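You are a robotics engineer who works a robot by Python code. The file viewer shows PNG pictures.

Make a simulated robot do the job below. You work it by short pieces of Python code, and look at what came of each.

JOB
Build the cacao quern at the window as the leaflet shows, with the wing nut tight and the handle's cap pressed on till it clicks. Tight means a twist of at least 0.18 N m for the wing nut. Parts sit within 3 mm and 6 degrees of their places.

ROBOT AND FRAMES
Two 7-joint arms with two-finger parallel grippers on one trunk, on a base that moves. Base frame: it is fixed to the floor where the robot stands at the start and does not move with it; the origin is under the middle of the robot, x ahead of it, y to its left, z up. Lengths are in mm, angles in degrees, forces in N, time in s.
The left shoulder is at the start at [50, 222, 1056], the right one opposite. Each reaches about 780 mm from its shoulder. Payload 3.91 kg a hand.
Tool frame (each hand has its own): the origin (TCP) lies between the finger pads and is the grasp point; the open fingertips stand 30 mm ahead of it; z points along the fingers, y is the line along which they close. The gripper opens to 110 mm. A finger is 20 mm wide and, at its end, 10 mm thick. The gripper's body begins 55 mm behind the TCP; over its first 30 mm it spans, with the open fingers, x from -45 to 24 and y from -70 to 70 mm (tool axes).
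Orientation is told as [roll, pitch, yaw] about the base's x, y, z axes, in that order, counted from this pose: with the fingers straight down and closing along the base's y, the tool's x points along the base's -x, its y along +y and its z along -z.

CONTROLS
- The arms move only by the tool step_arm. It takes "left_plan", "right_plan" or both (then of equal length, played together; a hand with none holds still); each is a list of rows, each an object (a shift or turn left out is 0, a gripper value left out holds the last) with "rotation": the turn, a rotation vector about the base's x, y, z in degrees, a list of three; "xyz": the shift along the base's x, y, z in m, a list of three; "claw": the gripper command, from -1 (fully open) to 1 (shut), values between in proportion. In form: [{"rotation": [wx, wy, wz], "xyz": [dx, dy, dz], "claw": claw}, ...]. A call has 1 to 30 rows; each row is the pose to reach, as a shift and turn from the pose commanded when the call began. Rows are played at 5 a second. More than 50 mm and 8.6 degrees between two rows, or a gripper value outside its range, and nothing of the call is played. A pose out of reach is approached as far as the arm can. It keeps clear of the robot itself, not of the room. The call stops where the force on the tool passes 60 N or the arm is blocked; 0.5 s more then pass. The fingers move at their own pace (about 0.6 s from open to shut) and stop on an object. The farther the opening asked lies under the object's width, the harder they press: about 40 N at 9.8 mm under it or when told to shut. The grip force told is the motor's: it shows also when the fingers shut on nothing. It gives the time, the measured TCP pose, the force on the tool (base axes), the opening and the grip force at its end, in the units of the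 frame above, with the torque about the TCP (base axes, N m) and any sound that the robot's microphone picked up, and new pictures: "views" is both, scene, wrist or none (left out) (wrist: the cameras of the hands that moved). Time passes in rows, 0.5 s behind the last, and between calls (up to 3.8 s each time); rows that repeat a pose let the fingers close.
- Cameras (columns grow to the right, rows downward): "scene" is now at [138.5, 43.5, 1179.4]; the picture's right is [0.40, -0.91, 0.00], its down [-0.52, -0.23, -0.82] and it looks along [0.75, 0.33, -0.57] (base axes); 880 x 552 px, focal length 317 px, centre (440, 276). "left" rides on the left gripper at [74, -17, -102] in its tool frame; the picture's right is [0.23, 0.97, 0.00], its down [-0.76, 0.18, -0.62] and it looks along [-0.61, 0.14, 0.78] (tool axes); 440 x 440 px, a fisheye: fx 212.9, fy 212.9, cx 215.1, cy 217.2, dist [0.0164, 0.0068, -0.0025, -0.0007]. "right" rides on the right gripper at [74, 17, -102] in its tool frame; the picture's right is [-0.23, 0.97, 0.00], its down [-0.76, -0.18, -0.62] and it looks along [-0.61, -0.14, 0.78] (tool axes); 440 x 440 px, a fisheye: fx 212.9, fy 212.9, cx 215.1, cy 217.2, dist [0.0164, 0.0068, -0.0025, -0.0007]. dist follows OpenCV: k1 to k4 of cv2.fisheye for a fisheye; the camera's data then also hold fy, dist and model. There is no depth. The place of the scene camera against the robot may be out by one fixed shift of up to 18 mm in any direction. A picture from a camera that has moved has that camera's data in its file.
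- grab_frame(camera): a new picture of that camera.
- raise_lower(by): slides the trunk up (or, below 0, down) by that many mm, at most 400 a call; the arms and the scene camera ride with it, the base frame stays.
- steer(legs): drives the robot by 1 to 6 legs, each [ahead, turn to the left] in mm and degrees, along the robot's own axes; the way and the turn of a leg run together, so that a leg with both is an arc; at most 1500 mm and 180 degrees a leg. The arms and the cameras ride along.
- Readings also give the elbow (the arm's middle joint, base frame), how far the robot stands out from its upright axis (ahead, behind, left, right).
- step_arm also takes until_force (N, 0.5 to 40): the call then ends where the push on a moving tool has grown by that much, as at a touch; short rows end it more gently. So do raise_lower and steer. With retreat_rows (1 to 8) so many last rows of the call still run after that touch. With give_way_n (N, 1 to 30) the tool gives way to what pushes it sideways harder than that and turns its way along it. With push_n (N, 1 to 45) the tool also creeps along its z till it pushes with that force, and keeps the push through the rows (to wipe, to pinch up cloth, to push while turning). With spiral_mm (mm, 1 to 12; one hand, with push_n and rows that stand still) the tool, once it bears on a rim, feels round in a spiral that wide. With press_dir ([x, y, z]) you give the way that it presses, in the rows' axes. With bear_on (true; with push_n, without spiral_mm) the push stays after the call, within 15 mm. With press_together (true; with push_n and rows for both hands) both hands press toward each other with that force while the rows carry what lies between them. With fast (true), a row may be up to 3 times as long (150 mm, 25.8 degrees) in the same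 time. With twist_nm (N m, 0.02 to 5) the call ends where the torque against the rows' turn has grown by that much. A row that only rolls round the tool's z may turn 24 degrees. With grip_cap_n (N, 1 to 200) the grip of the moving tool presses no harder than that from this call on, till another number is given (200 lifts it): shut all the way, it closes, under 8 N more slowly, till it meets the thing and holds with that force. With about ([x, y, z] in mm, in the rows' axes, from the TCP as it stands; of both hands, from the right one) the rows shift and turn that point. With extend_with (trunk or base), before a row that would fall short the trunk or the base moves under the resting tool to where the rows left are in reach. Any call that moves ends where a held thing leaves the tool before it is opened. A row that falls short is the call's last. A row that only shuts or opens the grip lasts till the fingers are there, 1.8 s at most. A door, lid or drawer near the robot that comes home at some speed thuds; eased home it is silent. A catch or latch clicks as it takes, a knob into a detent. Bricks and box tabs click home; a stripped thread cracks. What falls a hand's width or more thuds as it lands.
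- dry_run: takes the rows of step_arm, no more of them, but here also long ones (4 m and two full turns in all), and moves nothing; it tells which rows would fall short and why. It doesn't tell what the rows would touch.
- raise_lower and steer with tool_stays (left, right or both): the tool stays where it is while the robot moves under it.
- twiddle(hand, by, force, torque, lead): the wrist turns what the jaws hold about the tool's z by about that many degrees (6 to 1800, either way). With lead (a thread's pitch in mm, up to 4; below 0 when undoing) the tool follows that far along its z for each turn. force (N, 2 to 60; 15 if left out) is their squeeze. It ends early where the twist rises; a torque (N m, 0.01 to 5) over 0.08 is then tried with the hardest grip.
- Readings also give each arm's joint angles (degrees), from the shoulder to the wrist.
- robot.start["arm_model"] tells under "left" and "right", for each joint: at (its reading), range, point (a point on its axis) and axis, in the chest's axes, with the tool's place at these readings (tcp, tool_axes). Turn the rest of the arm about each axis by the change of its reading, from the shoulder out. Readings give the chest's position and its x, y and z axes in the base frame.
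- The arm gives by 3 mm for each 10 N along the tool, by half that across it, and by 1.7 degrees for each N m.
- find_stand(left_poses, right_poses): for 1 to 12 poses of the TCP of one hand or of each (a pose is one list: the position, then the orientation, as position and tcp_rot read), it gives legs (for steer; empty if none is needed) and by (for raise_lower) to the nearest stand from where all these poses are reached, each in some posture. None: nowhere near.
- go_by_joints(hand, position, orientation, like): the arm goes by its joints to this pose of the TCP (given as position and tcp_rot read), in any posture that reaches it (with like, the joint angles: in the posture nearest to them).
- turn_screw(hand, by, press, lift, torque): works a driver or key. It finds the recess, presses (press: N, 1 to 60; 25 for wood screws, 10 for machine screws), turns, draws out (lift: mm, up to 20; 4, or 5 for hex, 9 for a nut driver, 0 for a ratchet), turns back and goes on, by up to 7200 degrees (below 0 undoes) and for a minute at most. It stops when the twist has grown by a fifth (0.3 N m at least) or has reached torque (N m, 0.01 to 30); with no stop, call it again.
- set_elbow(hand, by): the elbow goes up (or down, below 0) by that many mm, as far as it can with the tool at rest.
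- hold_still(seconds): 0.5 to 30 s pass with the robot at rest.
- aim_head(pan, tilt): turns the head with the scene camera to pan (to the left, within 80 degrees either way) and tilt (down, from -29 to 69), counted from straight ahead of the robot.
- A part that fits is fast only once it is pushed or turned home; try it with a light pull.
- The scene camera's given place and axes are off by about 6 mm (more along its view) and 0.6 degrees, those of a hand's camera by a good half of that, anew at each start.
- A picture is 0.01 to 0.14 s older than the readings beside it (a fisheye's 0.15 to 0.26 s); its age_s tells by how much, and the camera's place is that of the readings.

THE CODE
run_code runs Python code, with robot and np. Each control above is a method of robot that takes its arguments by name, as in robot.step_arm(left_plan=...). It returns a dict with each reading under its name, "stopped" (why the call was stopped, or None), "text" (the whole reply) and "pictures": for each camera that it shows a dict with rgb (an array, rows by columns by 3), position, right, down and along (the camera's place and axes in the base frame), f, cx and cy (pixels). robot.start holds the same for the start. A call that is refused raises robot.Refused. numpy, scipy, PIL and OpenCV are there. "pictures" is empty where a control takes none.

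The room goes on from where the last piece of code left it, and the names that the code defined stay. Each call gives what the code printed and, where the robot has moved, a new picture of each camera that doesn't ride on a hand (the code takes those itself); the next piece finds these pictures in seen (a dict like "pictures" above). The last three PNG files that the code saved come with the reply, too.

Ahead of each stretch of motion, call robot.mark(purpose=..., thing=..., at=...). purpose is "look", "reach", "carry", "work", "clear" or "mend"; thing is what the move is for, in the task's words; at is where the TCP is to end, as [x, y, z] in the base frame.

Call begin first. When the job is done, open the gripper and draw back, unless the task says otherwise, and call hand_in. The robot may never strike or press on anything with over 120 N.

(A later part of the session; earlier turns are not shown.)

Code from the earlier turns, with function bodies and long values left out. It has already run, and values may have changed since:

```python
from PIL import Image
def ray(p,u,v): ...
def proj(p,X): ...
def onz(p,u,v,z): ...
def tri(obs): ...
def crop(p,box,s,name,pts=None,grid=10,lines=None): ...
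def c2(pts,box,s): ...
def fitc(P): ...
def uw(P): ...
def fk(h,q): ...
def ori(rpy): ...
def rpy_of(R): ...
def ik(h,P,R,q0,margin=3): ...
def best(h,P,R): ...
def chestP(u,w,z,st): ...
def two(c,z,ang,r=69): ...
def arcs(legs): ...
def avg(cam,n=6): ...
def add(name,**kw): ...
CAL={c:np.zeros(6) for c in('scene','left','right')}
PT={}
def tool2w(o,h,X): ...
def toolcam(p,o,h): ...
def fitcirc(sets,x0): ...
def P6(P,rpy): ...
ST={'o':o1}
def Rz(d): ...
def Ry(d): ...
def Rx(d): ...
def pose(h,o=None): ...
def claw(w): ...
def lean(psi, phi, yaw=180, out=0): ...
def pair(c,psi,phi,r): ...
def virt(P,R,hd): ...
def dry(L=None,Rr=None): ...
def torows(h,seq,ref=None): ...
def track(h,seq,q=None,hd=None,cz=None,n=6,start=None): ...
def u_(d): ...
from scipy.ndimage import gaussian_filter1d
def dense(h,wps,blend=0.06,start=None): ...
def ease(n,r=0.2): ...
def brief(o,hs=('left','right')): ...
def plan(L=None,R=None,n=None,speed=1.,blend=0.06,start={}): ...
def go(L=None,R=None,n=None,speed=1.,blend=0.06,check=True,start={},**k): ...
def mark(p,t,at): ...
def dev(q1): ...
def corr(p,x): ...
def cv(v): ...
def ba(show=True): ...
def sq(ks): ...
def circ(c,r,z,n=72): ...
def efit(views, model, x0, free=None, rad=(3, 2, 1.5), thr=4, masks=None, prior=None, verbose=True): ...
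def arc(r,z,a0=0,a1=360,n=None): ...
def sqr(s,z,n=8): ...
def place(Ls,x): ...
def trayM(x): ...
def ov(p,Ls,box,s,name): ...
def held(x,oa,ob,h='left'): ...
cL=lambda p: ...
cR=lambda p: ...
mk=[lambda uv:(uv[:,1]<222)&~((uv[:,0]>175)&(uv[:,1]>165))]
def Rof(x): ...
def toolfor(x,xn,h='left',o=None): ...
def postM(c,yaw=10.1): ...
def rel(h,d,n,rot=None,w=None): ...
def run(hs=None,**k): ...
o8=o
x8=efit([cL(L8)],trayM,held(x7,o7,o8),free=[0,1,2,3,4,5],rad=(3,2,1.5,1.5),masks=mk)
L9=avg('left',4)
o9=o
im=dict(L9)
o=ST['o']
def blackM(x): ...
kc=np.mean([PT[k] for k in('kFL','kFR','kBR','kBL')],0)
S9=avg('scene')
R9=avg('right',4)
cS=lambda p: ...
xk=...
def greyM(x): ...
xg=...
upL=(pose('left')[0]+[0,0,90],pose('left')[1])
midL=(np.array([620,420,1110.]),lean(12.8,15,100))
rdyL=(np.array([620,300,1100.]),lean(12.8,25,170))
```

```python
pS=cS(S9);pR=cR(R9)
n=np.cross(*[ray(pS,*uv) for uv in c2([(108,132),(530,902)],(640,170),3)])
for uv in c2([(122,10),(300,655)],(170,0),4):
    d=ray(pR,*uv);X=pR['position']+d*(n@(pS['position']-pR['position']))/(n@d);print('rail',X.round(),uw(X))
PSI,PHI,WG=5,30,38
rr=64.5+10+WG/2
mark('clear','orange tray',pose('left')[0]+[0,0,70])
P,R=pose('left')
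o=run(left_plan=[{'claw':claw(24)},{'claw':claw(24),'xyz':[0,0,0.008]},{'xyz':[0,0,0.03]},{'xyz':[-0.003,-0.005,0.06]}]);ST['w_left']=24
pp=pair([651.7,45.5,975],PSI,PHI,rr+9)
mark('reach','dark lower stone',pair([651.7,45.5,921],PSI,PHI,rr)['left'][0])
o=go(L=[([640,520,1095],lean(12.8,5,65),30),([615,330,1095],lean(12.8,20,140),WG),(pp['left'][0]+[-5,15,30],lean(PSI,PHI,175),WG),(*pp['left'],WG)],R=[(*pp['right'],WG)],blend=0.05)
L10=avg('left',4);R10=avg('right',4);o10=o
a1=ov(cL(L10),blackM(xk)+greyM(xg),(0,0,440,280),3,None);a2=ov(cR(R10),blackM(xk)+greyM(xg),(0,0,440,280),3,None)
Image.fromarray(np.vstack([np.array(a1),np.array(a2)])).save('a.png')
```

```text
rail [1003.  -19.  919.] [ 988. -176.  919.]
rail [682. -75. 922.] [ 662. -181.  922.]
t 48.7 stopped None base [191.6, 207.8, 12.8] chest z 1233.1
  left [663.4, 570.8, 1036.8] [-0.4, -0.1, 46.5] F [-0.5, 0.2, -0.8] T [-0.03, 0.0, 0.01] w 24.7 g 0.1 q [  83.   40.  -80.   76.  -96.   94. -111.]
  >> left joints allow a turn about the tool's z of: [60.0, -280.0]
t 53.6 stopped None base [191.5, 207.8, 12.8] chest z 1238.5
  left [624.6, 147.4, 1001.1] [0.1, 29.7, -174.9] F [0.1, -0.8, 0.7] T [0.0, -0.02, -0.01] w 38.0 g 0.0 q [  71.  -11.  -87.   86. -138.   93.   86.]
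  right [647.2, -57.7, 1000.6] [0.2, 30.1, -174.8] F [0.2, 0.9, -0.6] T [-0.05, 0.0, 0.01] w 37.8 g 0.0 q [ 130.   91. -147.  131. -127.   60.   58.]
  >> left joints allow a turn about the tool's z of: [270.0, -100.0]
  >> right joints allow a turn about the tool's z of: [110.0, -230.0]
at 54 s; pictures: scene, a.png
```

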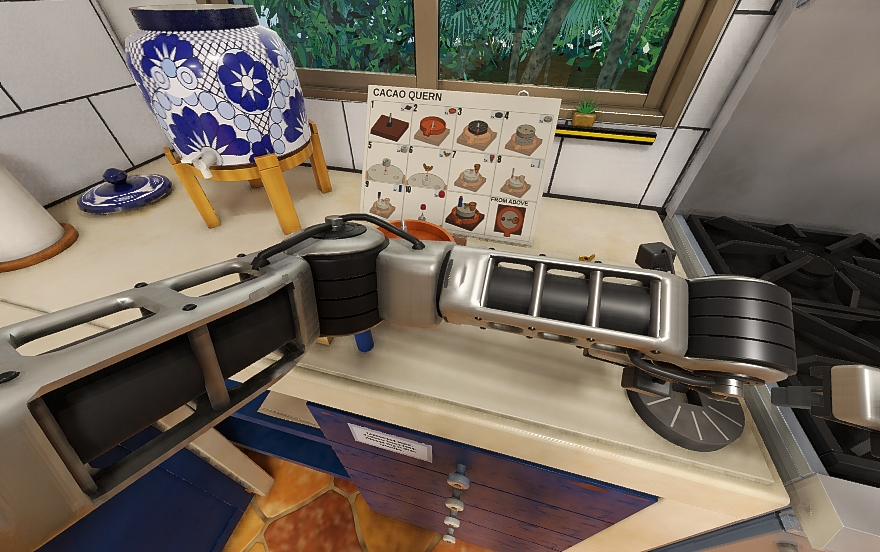

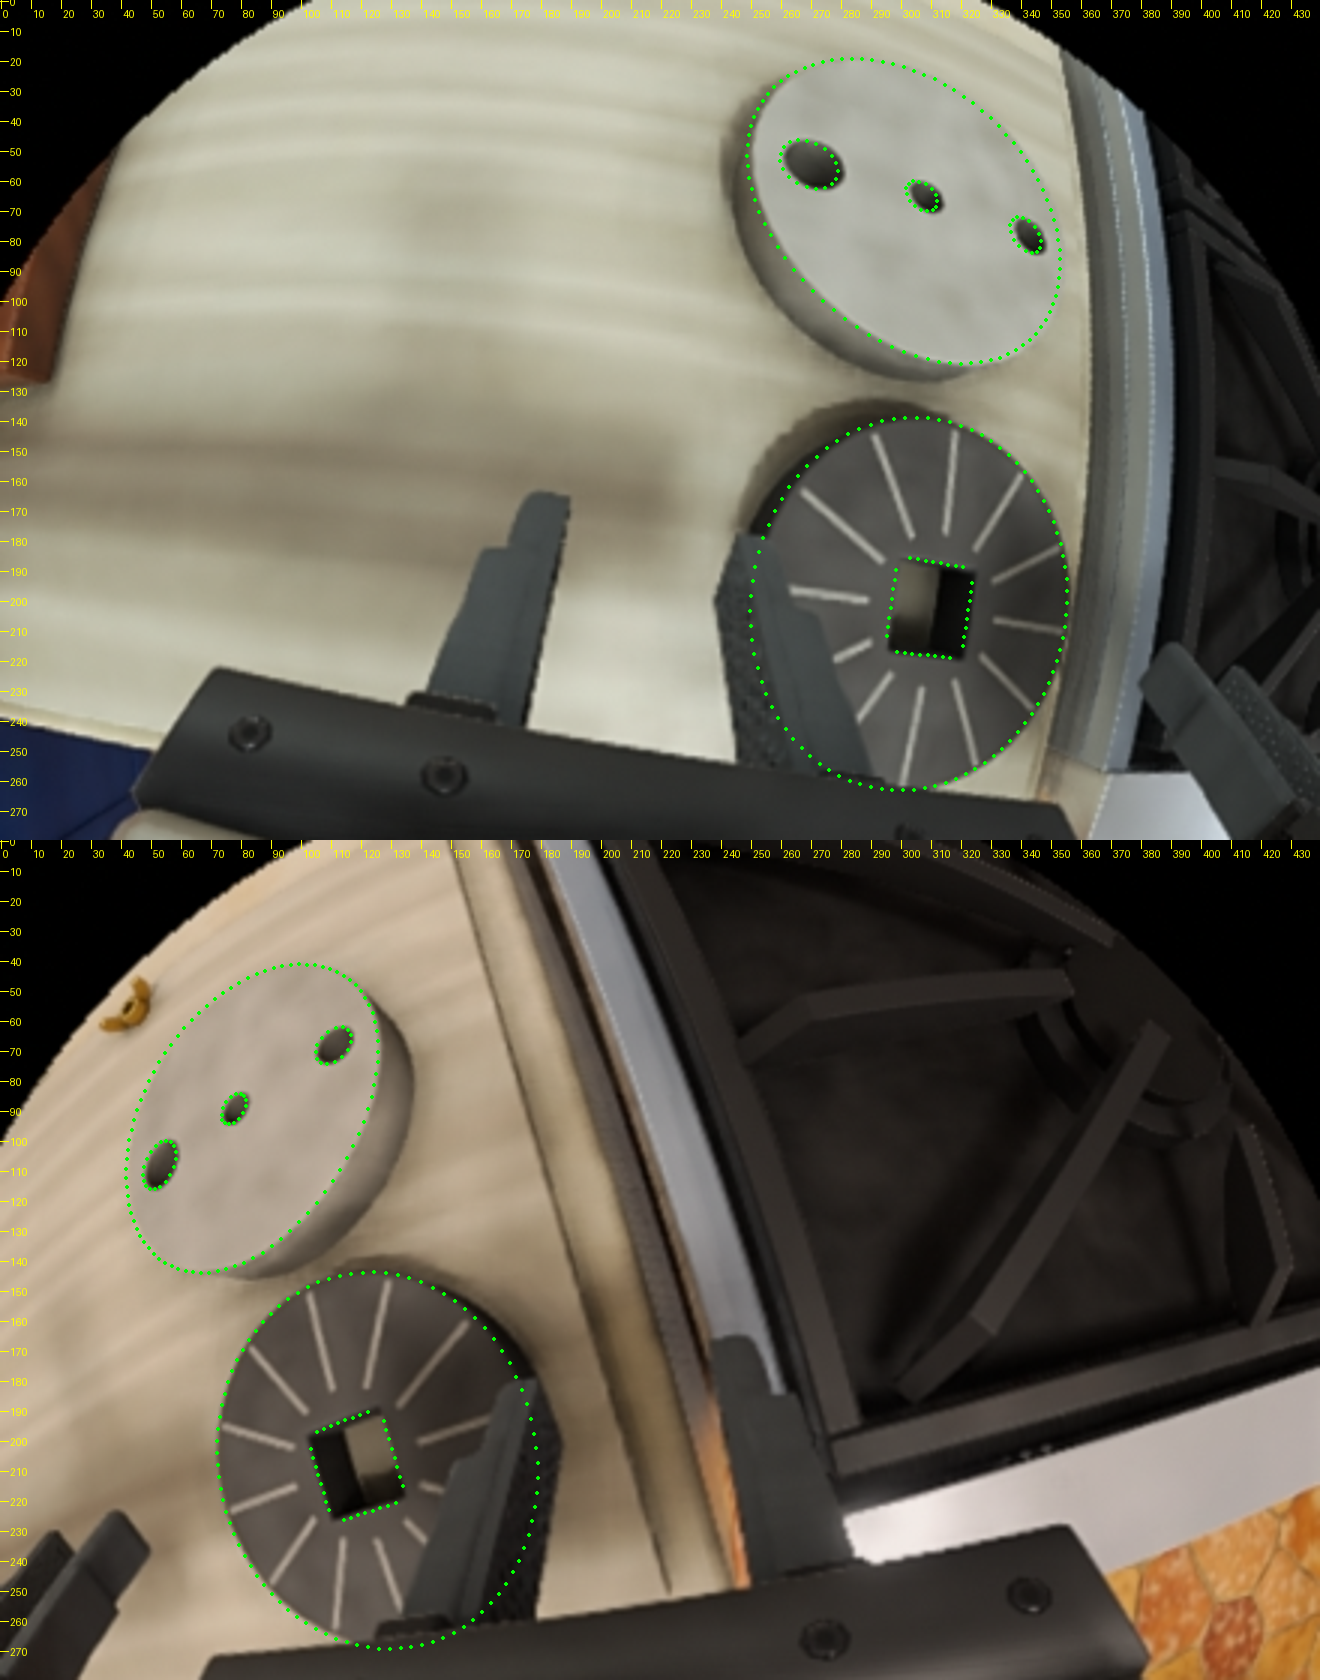

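```python
xk=efit([cL(L10),cR(R10)],blackM,xk,free=[0,1,2,5],masks=[lambda uv:(uv[:,0]>285)|(uv[:,1]<172),lambda uv:(uv[:,0]<130)|(uv[:,1]<172)])
WG=29;rr=64.5+10+WG/2;c=np.array([xk[0],xk[1],921.5])+6*u_(PSI)
p1=pair(c+[0,0,28],PSI,PHI,rr+4.5);p2=pair(c,PSI,PHI,rr+4)
o=go(L=[(*p1['left'],WG),(*p2['left'],WG)],R=[(*p1['right'],WG),(*p2['right'],WG)],n=8)
print(p2['left'][0],p2['right'][0])
L11=avg('left',3);R11=avg('right',3);o11=o
def two(La,Ra,Ls,name='a.png',s=4):
    a1=crop(La,(140,100,440,280),s,None,pts=np.vstack([proj(cL(La),L) for L in Ls]) if Ls else None);a2=crop(Ra,(0,100,300,280),s,None,pts=np.vstack([proj(cR(Ra),L) for L in Ls]) if Ls else None)
    Image.fromarray(np.vstack([np.array(a1),np.array(a2)])).save(name)
two(L11,R11,blackM(xk))
```

```text
fit [651.92  44.86 937.18   0.     0.     9.8   64.47  31.55] n [89, 77] mad 0.25
t 55.8 stopped None base [191.6, 207.7, 12.8] chest z 1233.1
  left [636.1, 135.3, 947.4] [0.1, 30.1, -174.8] F [-0.6, 0.0, 0.2] T [0.0, 0.01, -0.02] w 29.7 g 0.1 q [  68.  -14.  -92.   78. -142.   87.   86.]
  right [650.0, -47.3, 947.9] [-0.4, 29.9, -175.0] F [-0.4, 0.1, 0.2] T [-0.02, 0.04, -0.03] w 28.7 g 0.1 q [ 115.   83. -145.  127. -137.   50.   71.]
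  >> left joints allow a turn about the tool's z of: [270.0, -100.0]
  >> right joints allow a turn about the tool's z of: [100.0, -240.0]
[634.84958161 136.72486149 947.48076211] [651.06054976 -48.56735235 947.48076211]
at 56 s; pictures: scene, a.png
```

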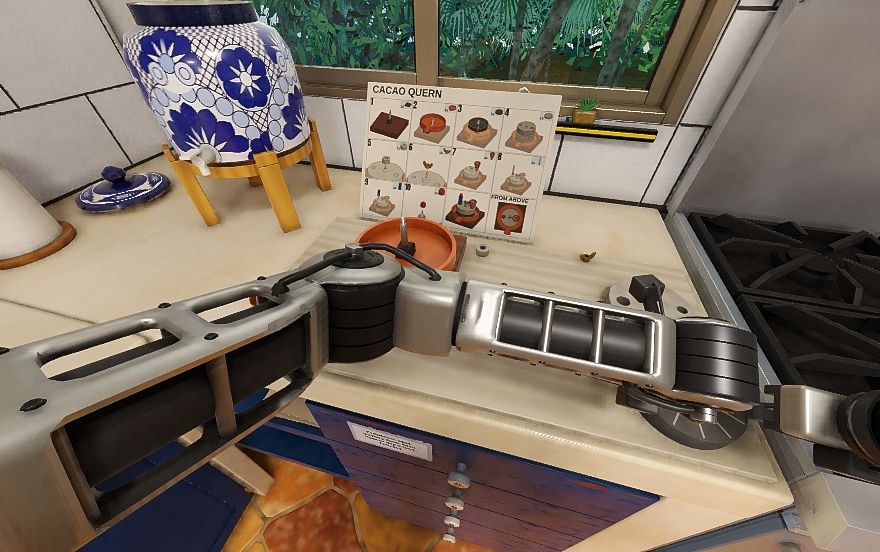

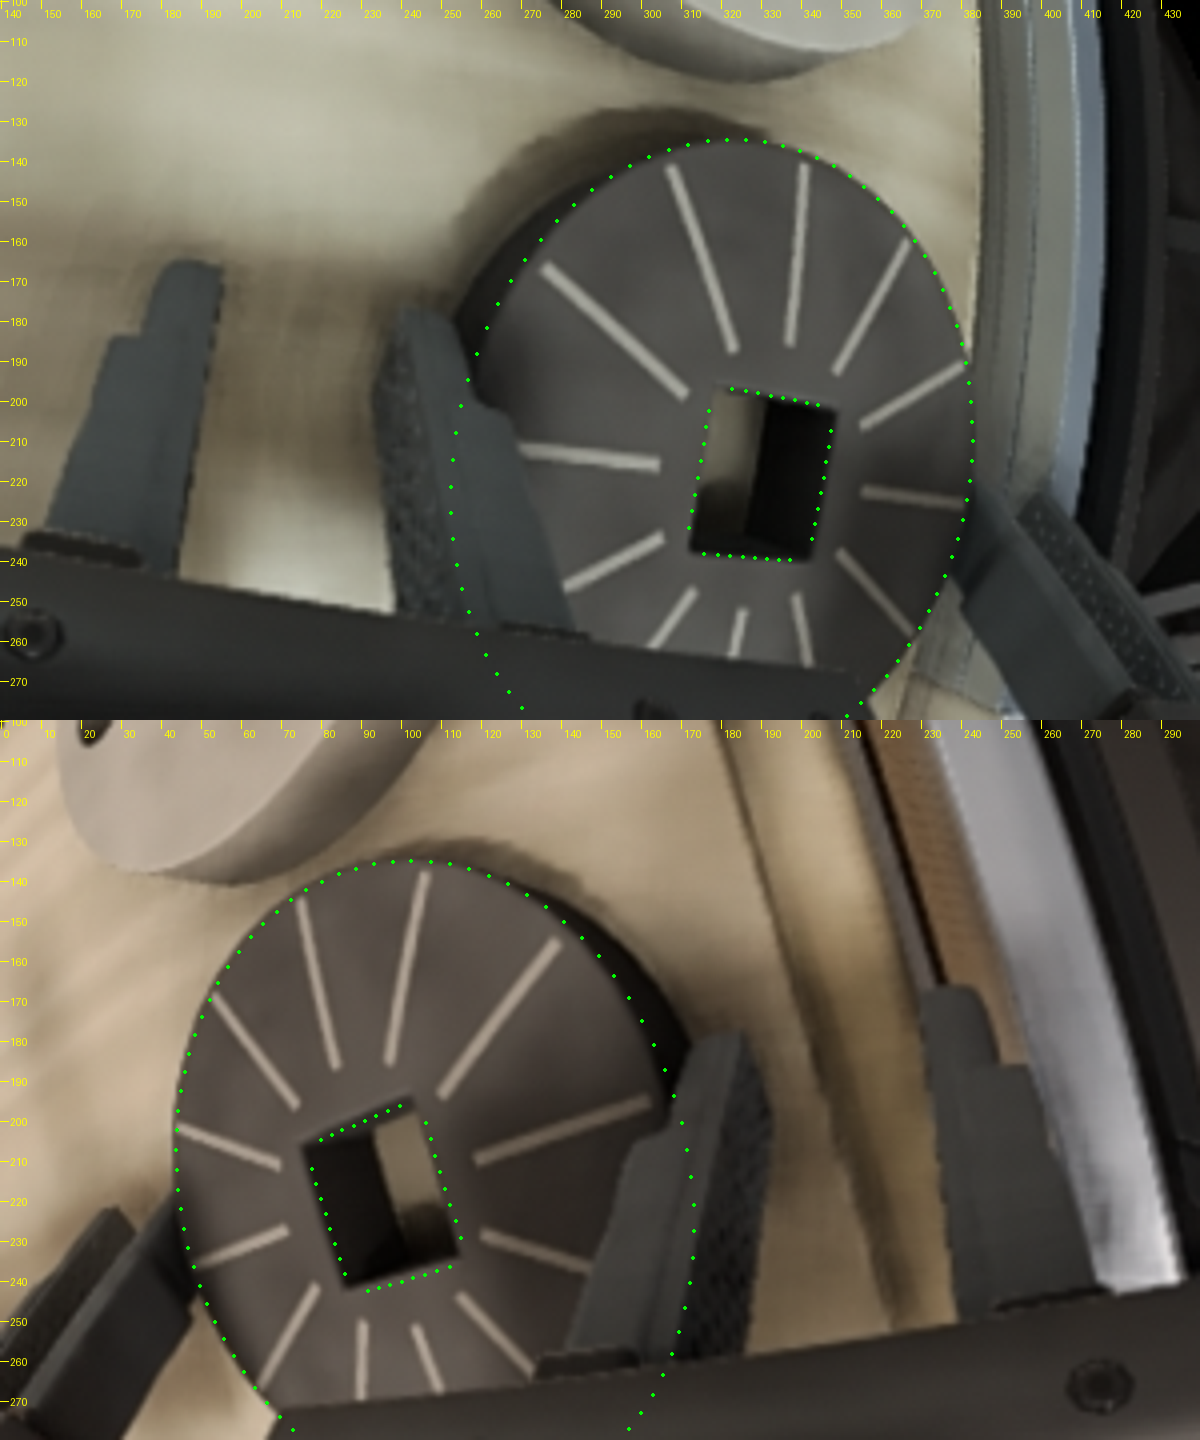

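```python
mark('reach','dark lower stone',pose('left')[0]+[0,-5,0])
mid=np.array([xk[0],xk[1],930]);still=[{'xyz':[0,0,0]}]*4
o=run(left_plan=still,right_plan=still,press_together=True,push_n=26,about=(mid-pose('right')[0]).tolist())
```

```text
t 57.0 stopped None base [191.5, 207.8, 12.8] chest z 1232.6
  left [637.9, 131.3, 947.6] [-1.4, 30.2, -174.7] F [-8.0, 23.8, 6.5] T [0.22, 0.08, 0.01] w 26.7 g 0.1 q [  68.  -16.  -92.   75. -142.   87.   85.]
  right [651.3, -41.6, 948.9] [1.5, 30.2, -175.4] F [1.3, -21.3, 2.9] T [-0.33, -0.05, -0.19] w 26.0 g 0.0 q [ 114.   79. -144.  128. -139.   53.   76.]
  >> left joints allow a turn about the tool's z of: [270.0, -100.0]
  >> right joints allow a turn about the tool's z of: [100.0, -250.0]
at 57 s; pictures: scene
```

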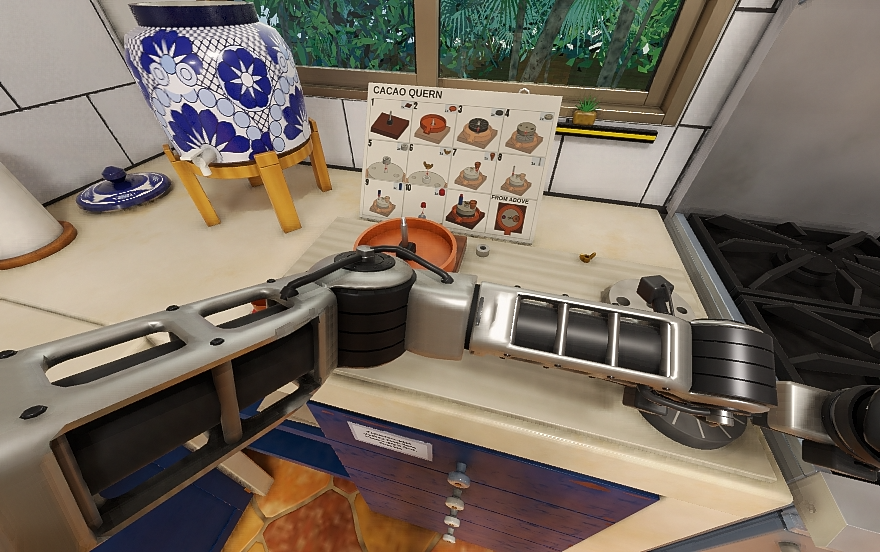

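```python
mark('carry','dark lower stone',pair([736,512.5,958],PSI,PHI,87)['left'][0])
def both(rows,mid,push=28,**k):
    return run(left_plan=rows,right_plan=rows,press_together=True,push_n=push,about=(np.array(mid)-pose('right')[0]).tolist(),**k)
o=both([{'xyz':[0,0,z/1000]} for z in(3,9,18,28,36,40)],mid)
L12=avg('left',3);R12=avg('right',3);o12=o
x12=xk.copy();x12[2]+=38
mkk=[lambda uv:(uv[:,1]<262)&((uv[:,0]>285)|(uv[:,1]<172)),lambda uv:(uv[:,1]<262)&((uv[:,0]<135)|(uv[:,1]<172))]
x12=efit([cL(L12),cR(R12)],blackM,x12,free=[0,1,2,3,4,5],rad=(5,3,2,1.5),masks=mkk)
two(L12,R12,blackM(x12))
```

```text
t 58.7 stopped None base [191.5, 207.8, 12.8] chest z 1233.3
  left [641.3, 129.4, 983.6] [-2.5, 29.9, -174.7] F [-2.9, 27.7, -4.1] T [0.53, 0.12, 0.2] w 26.2 g 0.0 q [  71.  -17.  -88.   75. -139.   92.   84.]
  right [650.6, -40.9, 983.9] [2.3, 29.4, -175.4] F [2.0, -28.4, -4.2] T [-0.62, -0.06, -0.28] w 25.2 g 0.1 q [ 119.   82. -140.  130. -131.   60.   70.]
  >> left joints allow a turn about the tool's z of: [270.0, -90.0]
  >> right joints allow a turn about the tool's z of: [100.0, -240.0]
fit [654.66  45.78 973.27  -0.75   0.29   7.85  64.47  31.55] n [67, 74] mad 0.22
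at 59 s; pictures: scene, a.png
```

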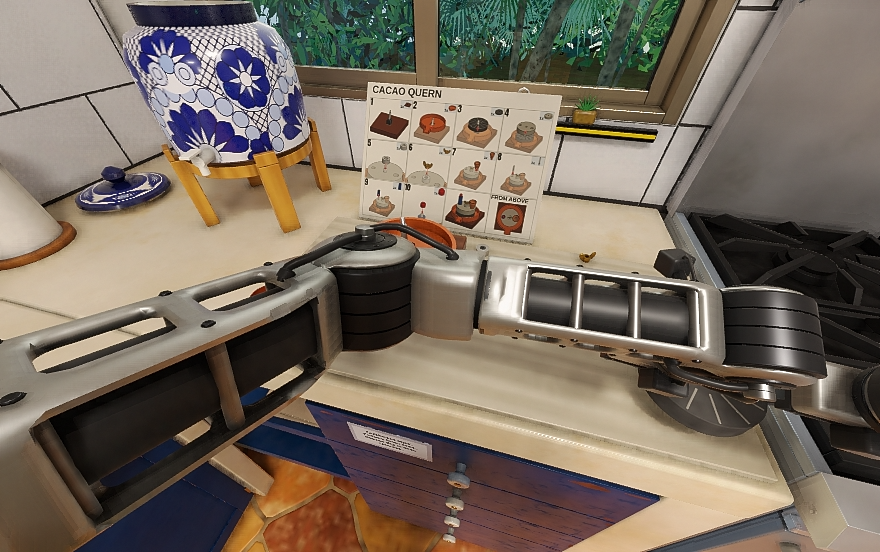

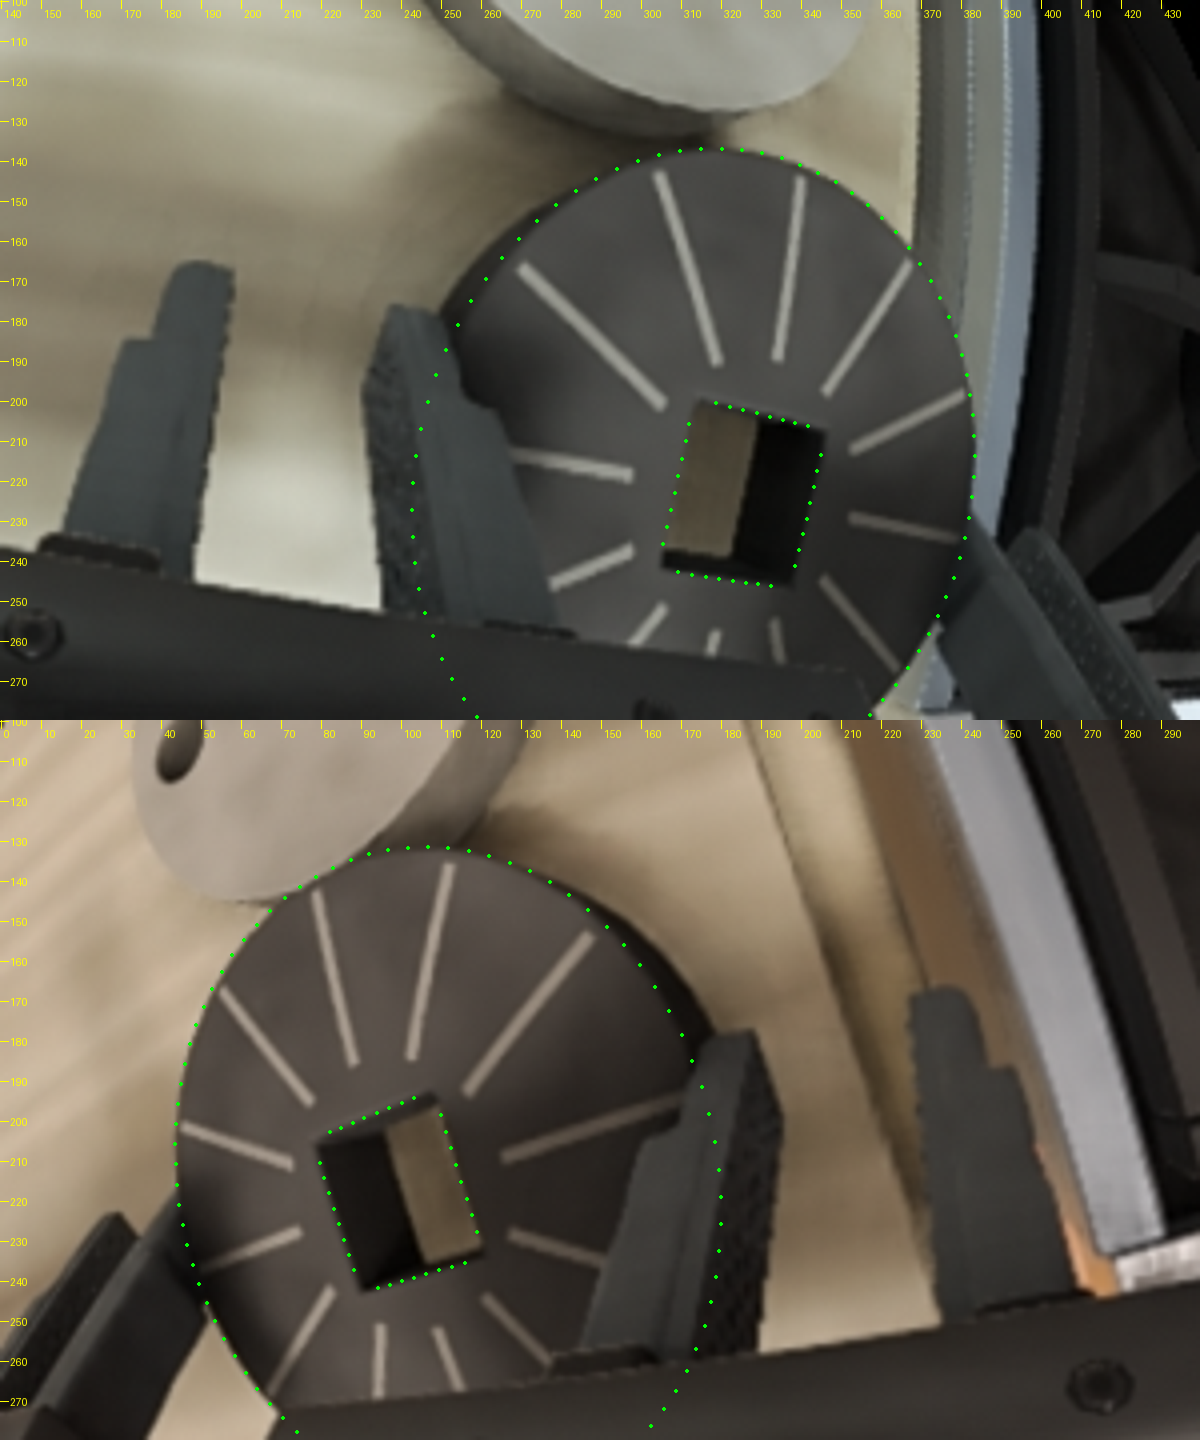

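```python
def curve(pts,n,blend=0.07):
    pts=np.array(pts,float);T=np.r_[0,np.cumsum(np.linalg.norm(np.diff(pts,axis=0),axis=1))];t=np.linspace(0,T[-1],401)
    P=np.stack([np.interp(t,T,pts[:,k]) for k in range(3)],1)
    E=np.vstack([2*P[0]-P[:0:-1],P,2*P[-1]-P[-2::-1]]);P=gaussian_filter1d(E,blend*400,axis=0)[400:801]
    s=ease(n,0.25);return P[np.round(s*400).astype(int)],s
c0=x12[:3];Pp,s=curve([c0,[662,100,1050],[690,300,1078],[726,480,1080],[730.3,512.5,1068]],23,0.05)
rows=[{'xyz':((p-c0)/1000).tolist(),'rotation':[0.5*t,0,2.2*t],'claw':claw(29+7*min(1,max(0,(t-0.1)/0.6)))} for p,t in zip(Pp,s)]
print(robot.dry_run(left_plan=rows,right_plan=rows)['text'])
o=both(rows,c0)
L13=avg('left',3);R13=avg('right',3);o13=o
x13=x12.copy();x13[:3]=Pp[-1];x13[3:6]=0,0,10
x13=efit([cL(L13),cR(R13)],blackM,x13,free=[0,1,2,3,4,5],rad=(6,4,3,2,1.5),masks=mkk)
two(L13,R13,blackM(x13)+[arc(4,1031.5,n=12)+[730.3,512.5,0]])
```

```text
every row is in reach
t 63.8 stopped None base [191.5, 207.8, 12.8] chest z 1233.3
  left [714.1, 567.3, 1081.5] [0.7, 30.2, -172.3] F [1.0, 16.8, 0.1] T [-0.79, -0.14, -0.41] w 35.7 g 0.0 q [  76.   45.  -67.   90. -118.   78.   37.]
  right [726.4, 459.6, 1082.3] [-1.8, 29.7, -172.9] F [-0.8, -17.0, 0.5] T [0.83, 0.18, 0.72] w 35.6 g 0.1 q [ 100.  -18. -106.   46.  -98.   71.   72.]
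  >> left joints allow a turn about the tool's z of: [80.0, -160.0]
  >> right joints allow a turn about the tool's z of: [100.0, -80.0]
fit [ 735.13  516.5  1069.03   -3.32   15.87    8.54   64.47   31.55] n [17, 22] mad 0.48
at 64 s; pictures: scene, a.png
```

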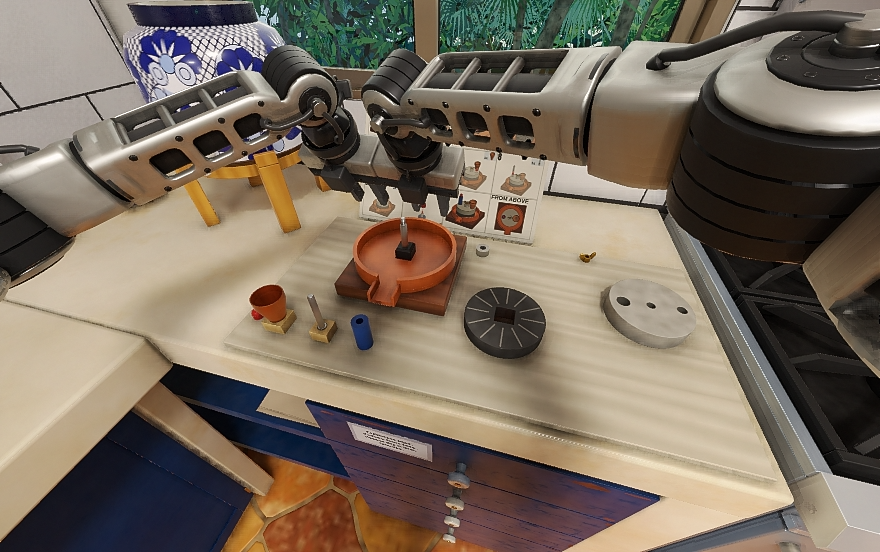

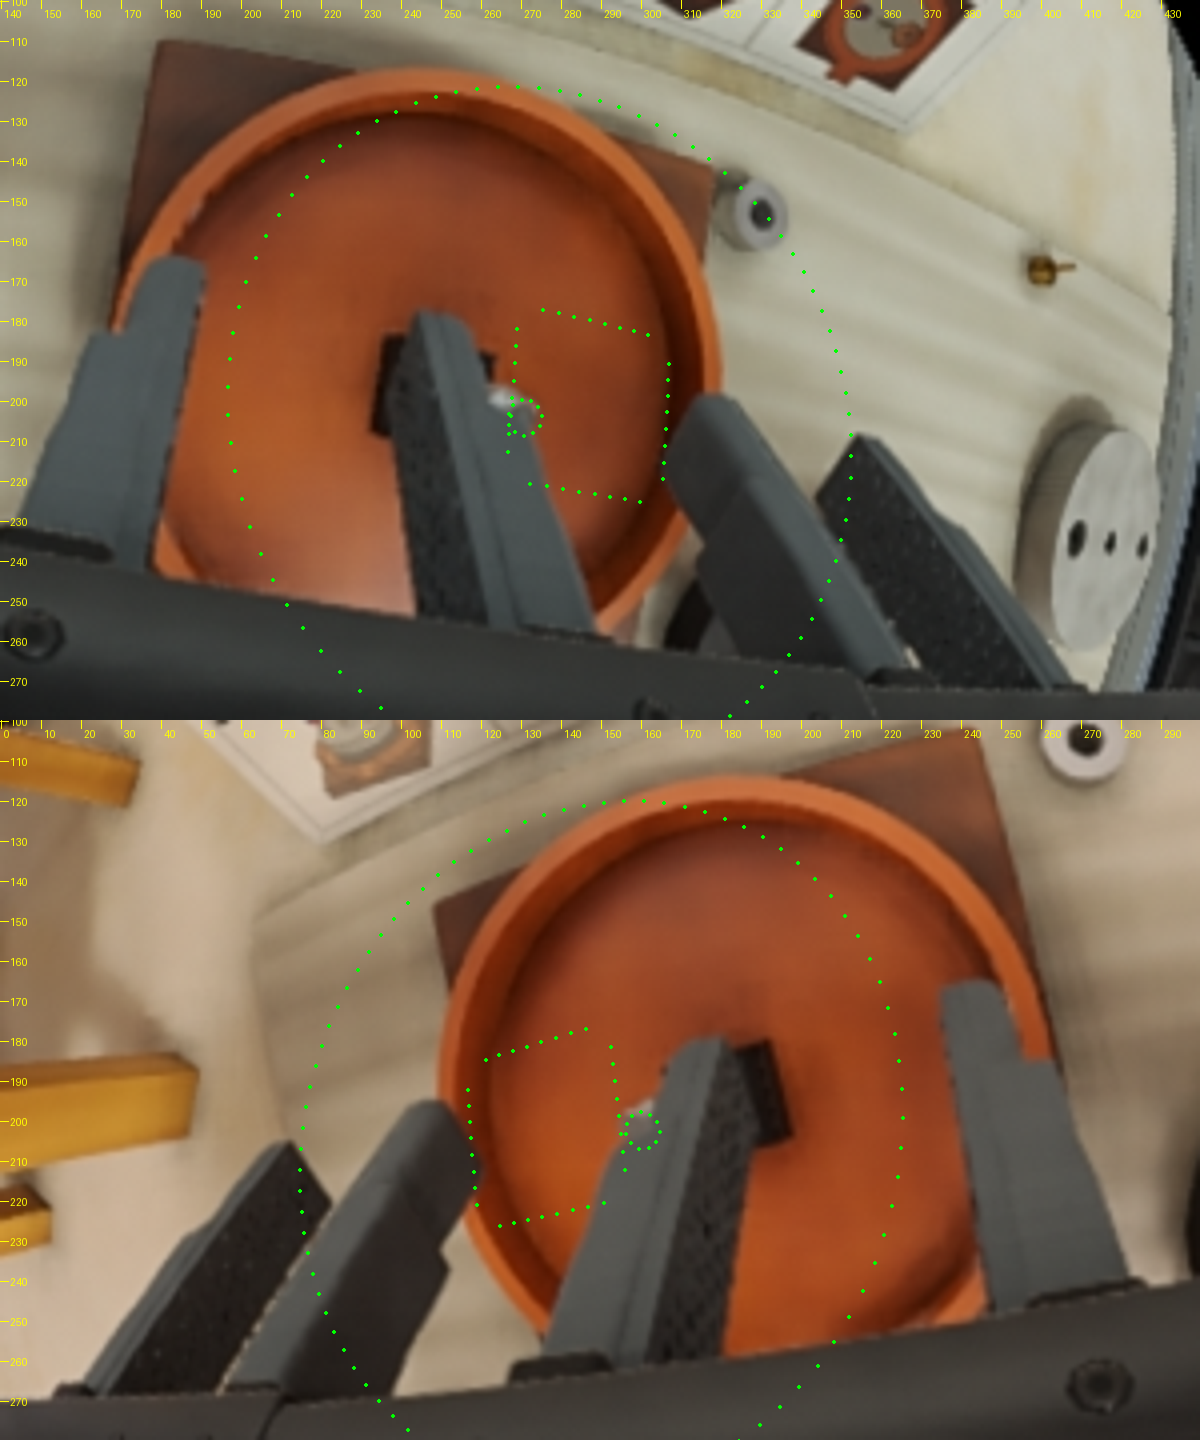

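```python
print(o['text'])
S13=avg('scene');S13['hd']=12.8;pS=cS(S13)
g=onz(pS,504.5,315.5,937);print(g,uw(g))
best_=None
for yaw in range(0,90,10):
    x=efit([pS],blackM,[g[0],g[1],937,0,0,yaw,64.47,31.55],free=[0,1,5],rad=(2,1.5),verbose=False)
    print(yaw,x.round(1))
crop(S13,(320,200,570,370),6,'a.png')
```

```text
clock: 63.8
left_position: [714.1, 567.3, 1081.5]
left_tcp_rot: [0.7, 30.2, -172.3]
left_ft_force: [1.0, 16.8, 0.1]
left_wrist_torque: [-0.79, -0.14, -0.41]
left_width: 35.7
left_grasp_force: 0.0
left_joint angles: [75.6, 44.8, -66.6, 90.4, -117.9, 78.4, 37.0]
left_elbow: [367.6, 681.8, 1183.5]
right_position: [726.4, 459.6, 1082.3]
right_tcp_rot: [-1.8, 29.7, -172.9]
right_ft_force: [-0.8, -17.0, 0.5]
right_wrist_torque: [0.83, 0.18, 0.72]
right_width: 35.6
right_grasp_force: 0.1
right_joint angles: [99.6, -17.7, -105.6, 45.9, -98.4, 71.1, 72.5]
right_elbow: [537.5, 168.9, 1273.9]
left joints allow a turn about the tool's z of: [80.0, -160.0]
right joints allow a turn about the tool's z of: [100.0, -80.0]
trunk travel left (down, up): [-475.0, 8.0]
robot x, y, heading: [191.5, 207.8, 12.8]
stands out: [616.0, 293.0, 490.0, 293.0]
chest position: [195.0, 210.3, 1233.3]
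chest axes: [[0.9757, 0.2191, 0.0], [-0.2191, 0.9757, -0.0001], [0.0, 0.0001, 1.0]]
head pan, tilt: [11.1, 43.1]
stops so far: 1
[673.756181   300.51263862 937.        ] [712. 191. 937.]
0 [674.3 301.1 937.    0.    0.    8.8  64.5  31.6]
10 [674.4 301.1 937.    0.    0.    9.7  64.5  31.6]
20 [674.4 301.1 937.    0.    0.   10.2  64.5  31.6]
30 [674.2 301.  937.    0.    0.   19.8  64.5  31.6]
40 [674.3 301.  937.    0.    0.   31.9  64.5  31.6]
50 [674.3 301.  937.    0.    0.   58.1  64.5  31.6]
60 [674.3 301.  937.    0.    0.   67.6  64.5  31.6]
70 [674.3 301.  937.    0.    0.   78.   64.5  31.6]
80 [674.3 301.  937.    0.    0.   90.3  64.5  31.6]
at 64 s; pictures: a.png
```

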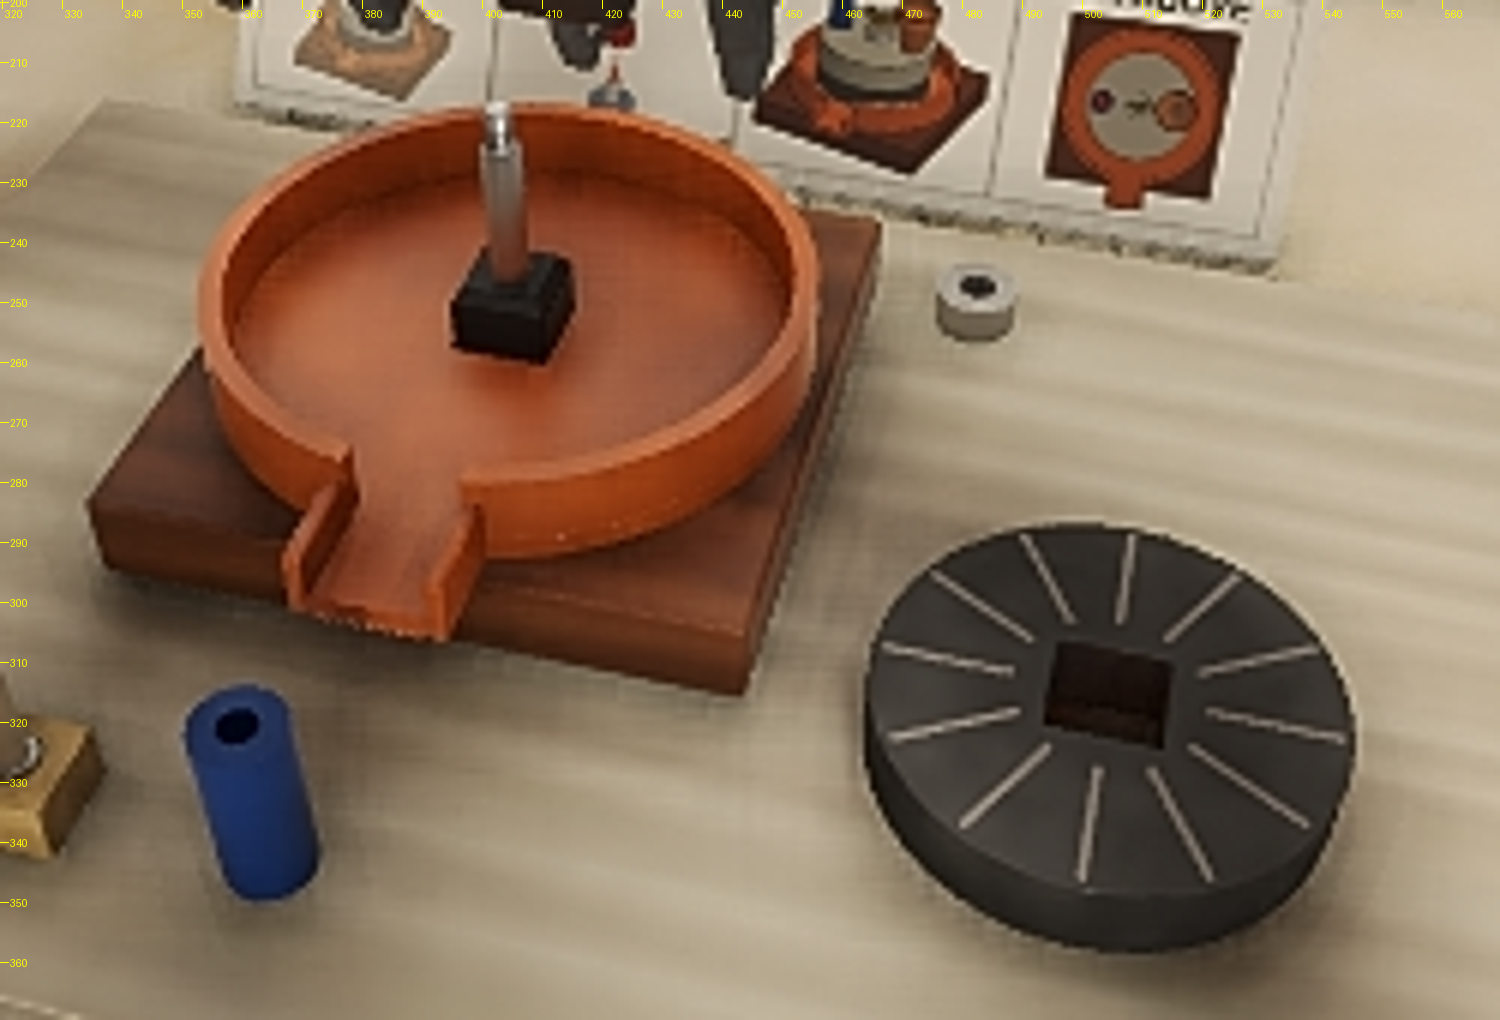

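```python
xk=np.array([674.3,301.1,937,0,0,10,64.47,31.55])
for psi,phi in [(25,30),(28,35),(30,35),(30,40),(35,40)]:
    seq={'left':[],'right':[]}
    for c,r_ in(([700,420,1060],100),([674,301,1000],100),([679,304,921],92),([679,304,1050],92),([735,515,1055],92),([735,515,958],92)):
        pp=pair(c,psi,phi,r_)
        for h in pp: seq[h].append(pp[h])
    print(psi,phi,dry(seq['left'],seq['right'])[:200])
    track('right',seq['right'][-2:],n=3)
```

```text
25 30 every row is in reach
right [ 760.  425. 1081.] [  99.   -6. -104.   55.  -98.   64.   54.] 0.0 elbow [ 565.  119. 1275.]
right [760. 425. 984.] [  89.   -8. -110.   51. -104.   55.   57.] 0.0 elbow [ 564.  129. 1223.]
28 35 every row is in reach
right [ 763.  426. 1080.] [ 100.   -3. -106.   61. -102.   58.   57.] 0.0 elbow [ 570.  106. 1278.]
right [763. 426. 983.] [  90.   -6. -112.   57. -110.   50.   62.] 0.0 elbow [ 569.  117. 1225.]
30 35 every row is in reach
right [ 766.  427. 1080.] [  99.   -3. -106.   60. -102.   57.   54.] 0.0 elbow [ 571.  105. 1275.]
right [766. 427. 983.] [  89.   -6. -112.   56. -109.   49.   58.] 0.0 elbow [ 570.  116. 1223.]
30 40 every row is in reach
right [ 764.  426. 1078.] [ 100.   -1. -109.   66. -108.   53.   62.] 0.0 elbow [ 573.   95. 1280.]
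right [764. 426. 981.] [  90.   -4. -115.   61. -117.   46.   68.] 0.0 elbow [ 573.  108. 1227.]
35 40 every row is in reach
right [ 772.  429. 1078.] [  99.   -1. -107.   64. -106.   50.   53.] 0.0 elbow [ 576.   91. 1274.]
right [772. 429. 981.] [  89.   -3. -113.   59. -115.   43.   59.] 0.0 elbow [ 574.  104. 1221.]
at 64 s; pictures: scene
```

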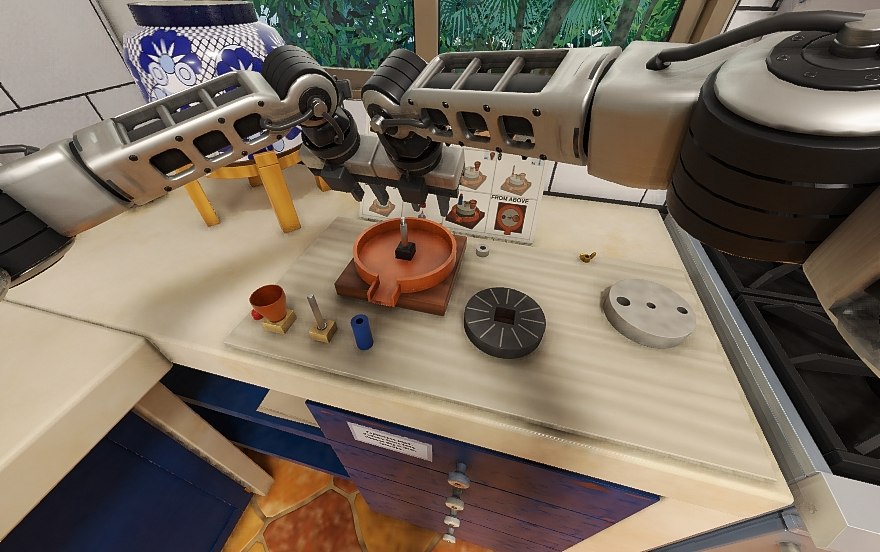

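```python
PSI,PHI,WG=30,30,38;rr=64.5+9+WG/2
c=np.array([xk[0],xk[1],921.5])+6*u_(PSI)
p0=pair([722,480,1068],12,PHI,96);p1=pair(c+[0,25,105],PSI,PHI,rr+7);p2=pair(c+[0,0,45],PSI,PHI,rr+6)
mark('mend','dark lower stone',pair(c,PSI,PHI,rr)['left'][0]);ST['w_left']=ST['w_right']=WG
o=go(L=[(*p['left'],WG) for p in(p0,p1,p2)],R=[(*p['right'],WG) for p in(p0,p1,p2)],speed=0.6)
print(p2['left'][0],p2['right'][0])
L14=avg('left',3);R14=avg('right',3);o14=o
mk2=[lambda uv:(uv[:,1]<262)&((uv[:,0]>285)|(uv[:,1]<172)),lambda uv:(uv[:,1]<262)&((uv[:,0]<135)|(uv[:,1]<172))]
xk=efit([cL(L14),cR(R14)],blackM,xk,free=[0,1,2,5],masks=mk2)
two(L14,R14,blackM(xk)+[np.array([PT['bFRt'],PT['bFRb']])])
```

```text
t 67.0 stopped None base [191.5, 207.8, 12.8] chest z 1231.8
  left [617.0, 371.0, 992.0] [-1.2, 30.2, -150.7] F [0.1, -0.1, -0.2] T [0.0, 0.01, -0.01] w 37.7 g 0.2 q [  73.   23.  -86.  110. -135.  100.  100.]
  right [714.2, 214.7, 993.1] [1.1, 30.5, -150.2] F [0.1, 0.0, -0.1] T [-0.03, -0.01, 0.0] w 37.6 g 0.0 q [ 100.   35. -116.  107. -119.   53.   68.]
  >> left joints allow a turn about the tool's z of: [300.0, -100.0]
  >> right joints allow a turn about the tool's z of: [150.0, -260.0]
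[617.25577137 381.90350227 992.48076211] [715.75577137 211.29649773 992.48076211]
fit [675.65 302.23 936.1    0.     0.     9.8   64.47  31.55] n [87, 72] mad 0.23
at 67 s; pictures: scene, a.png
```

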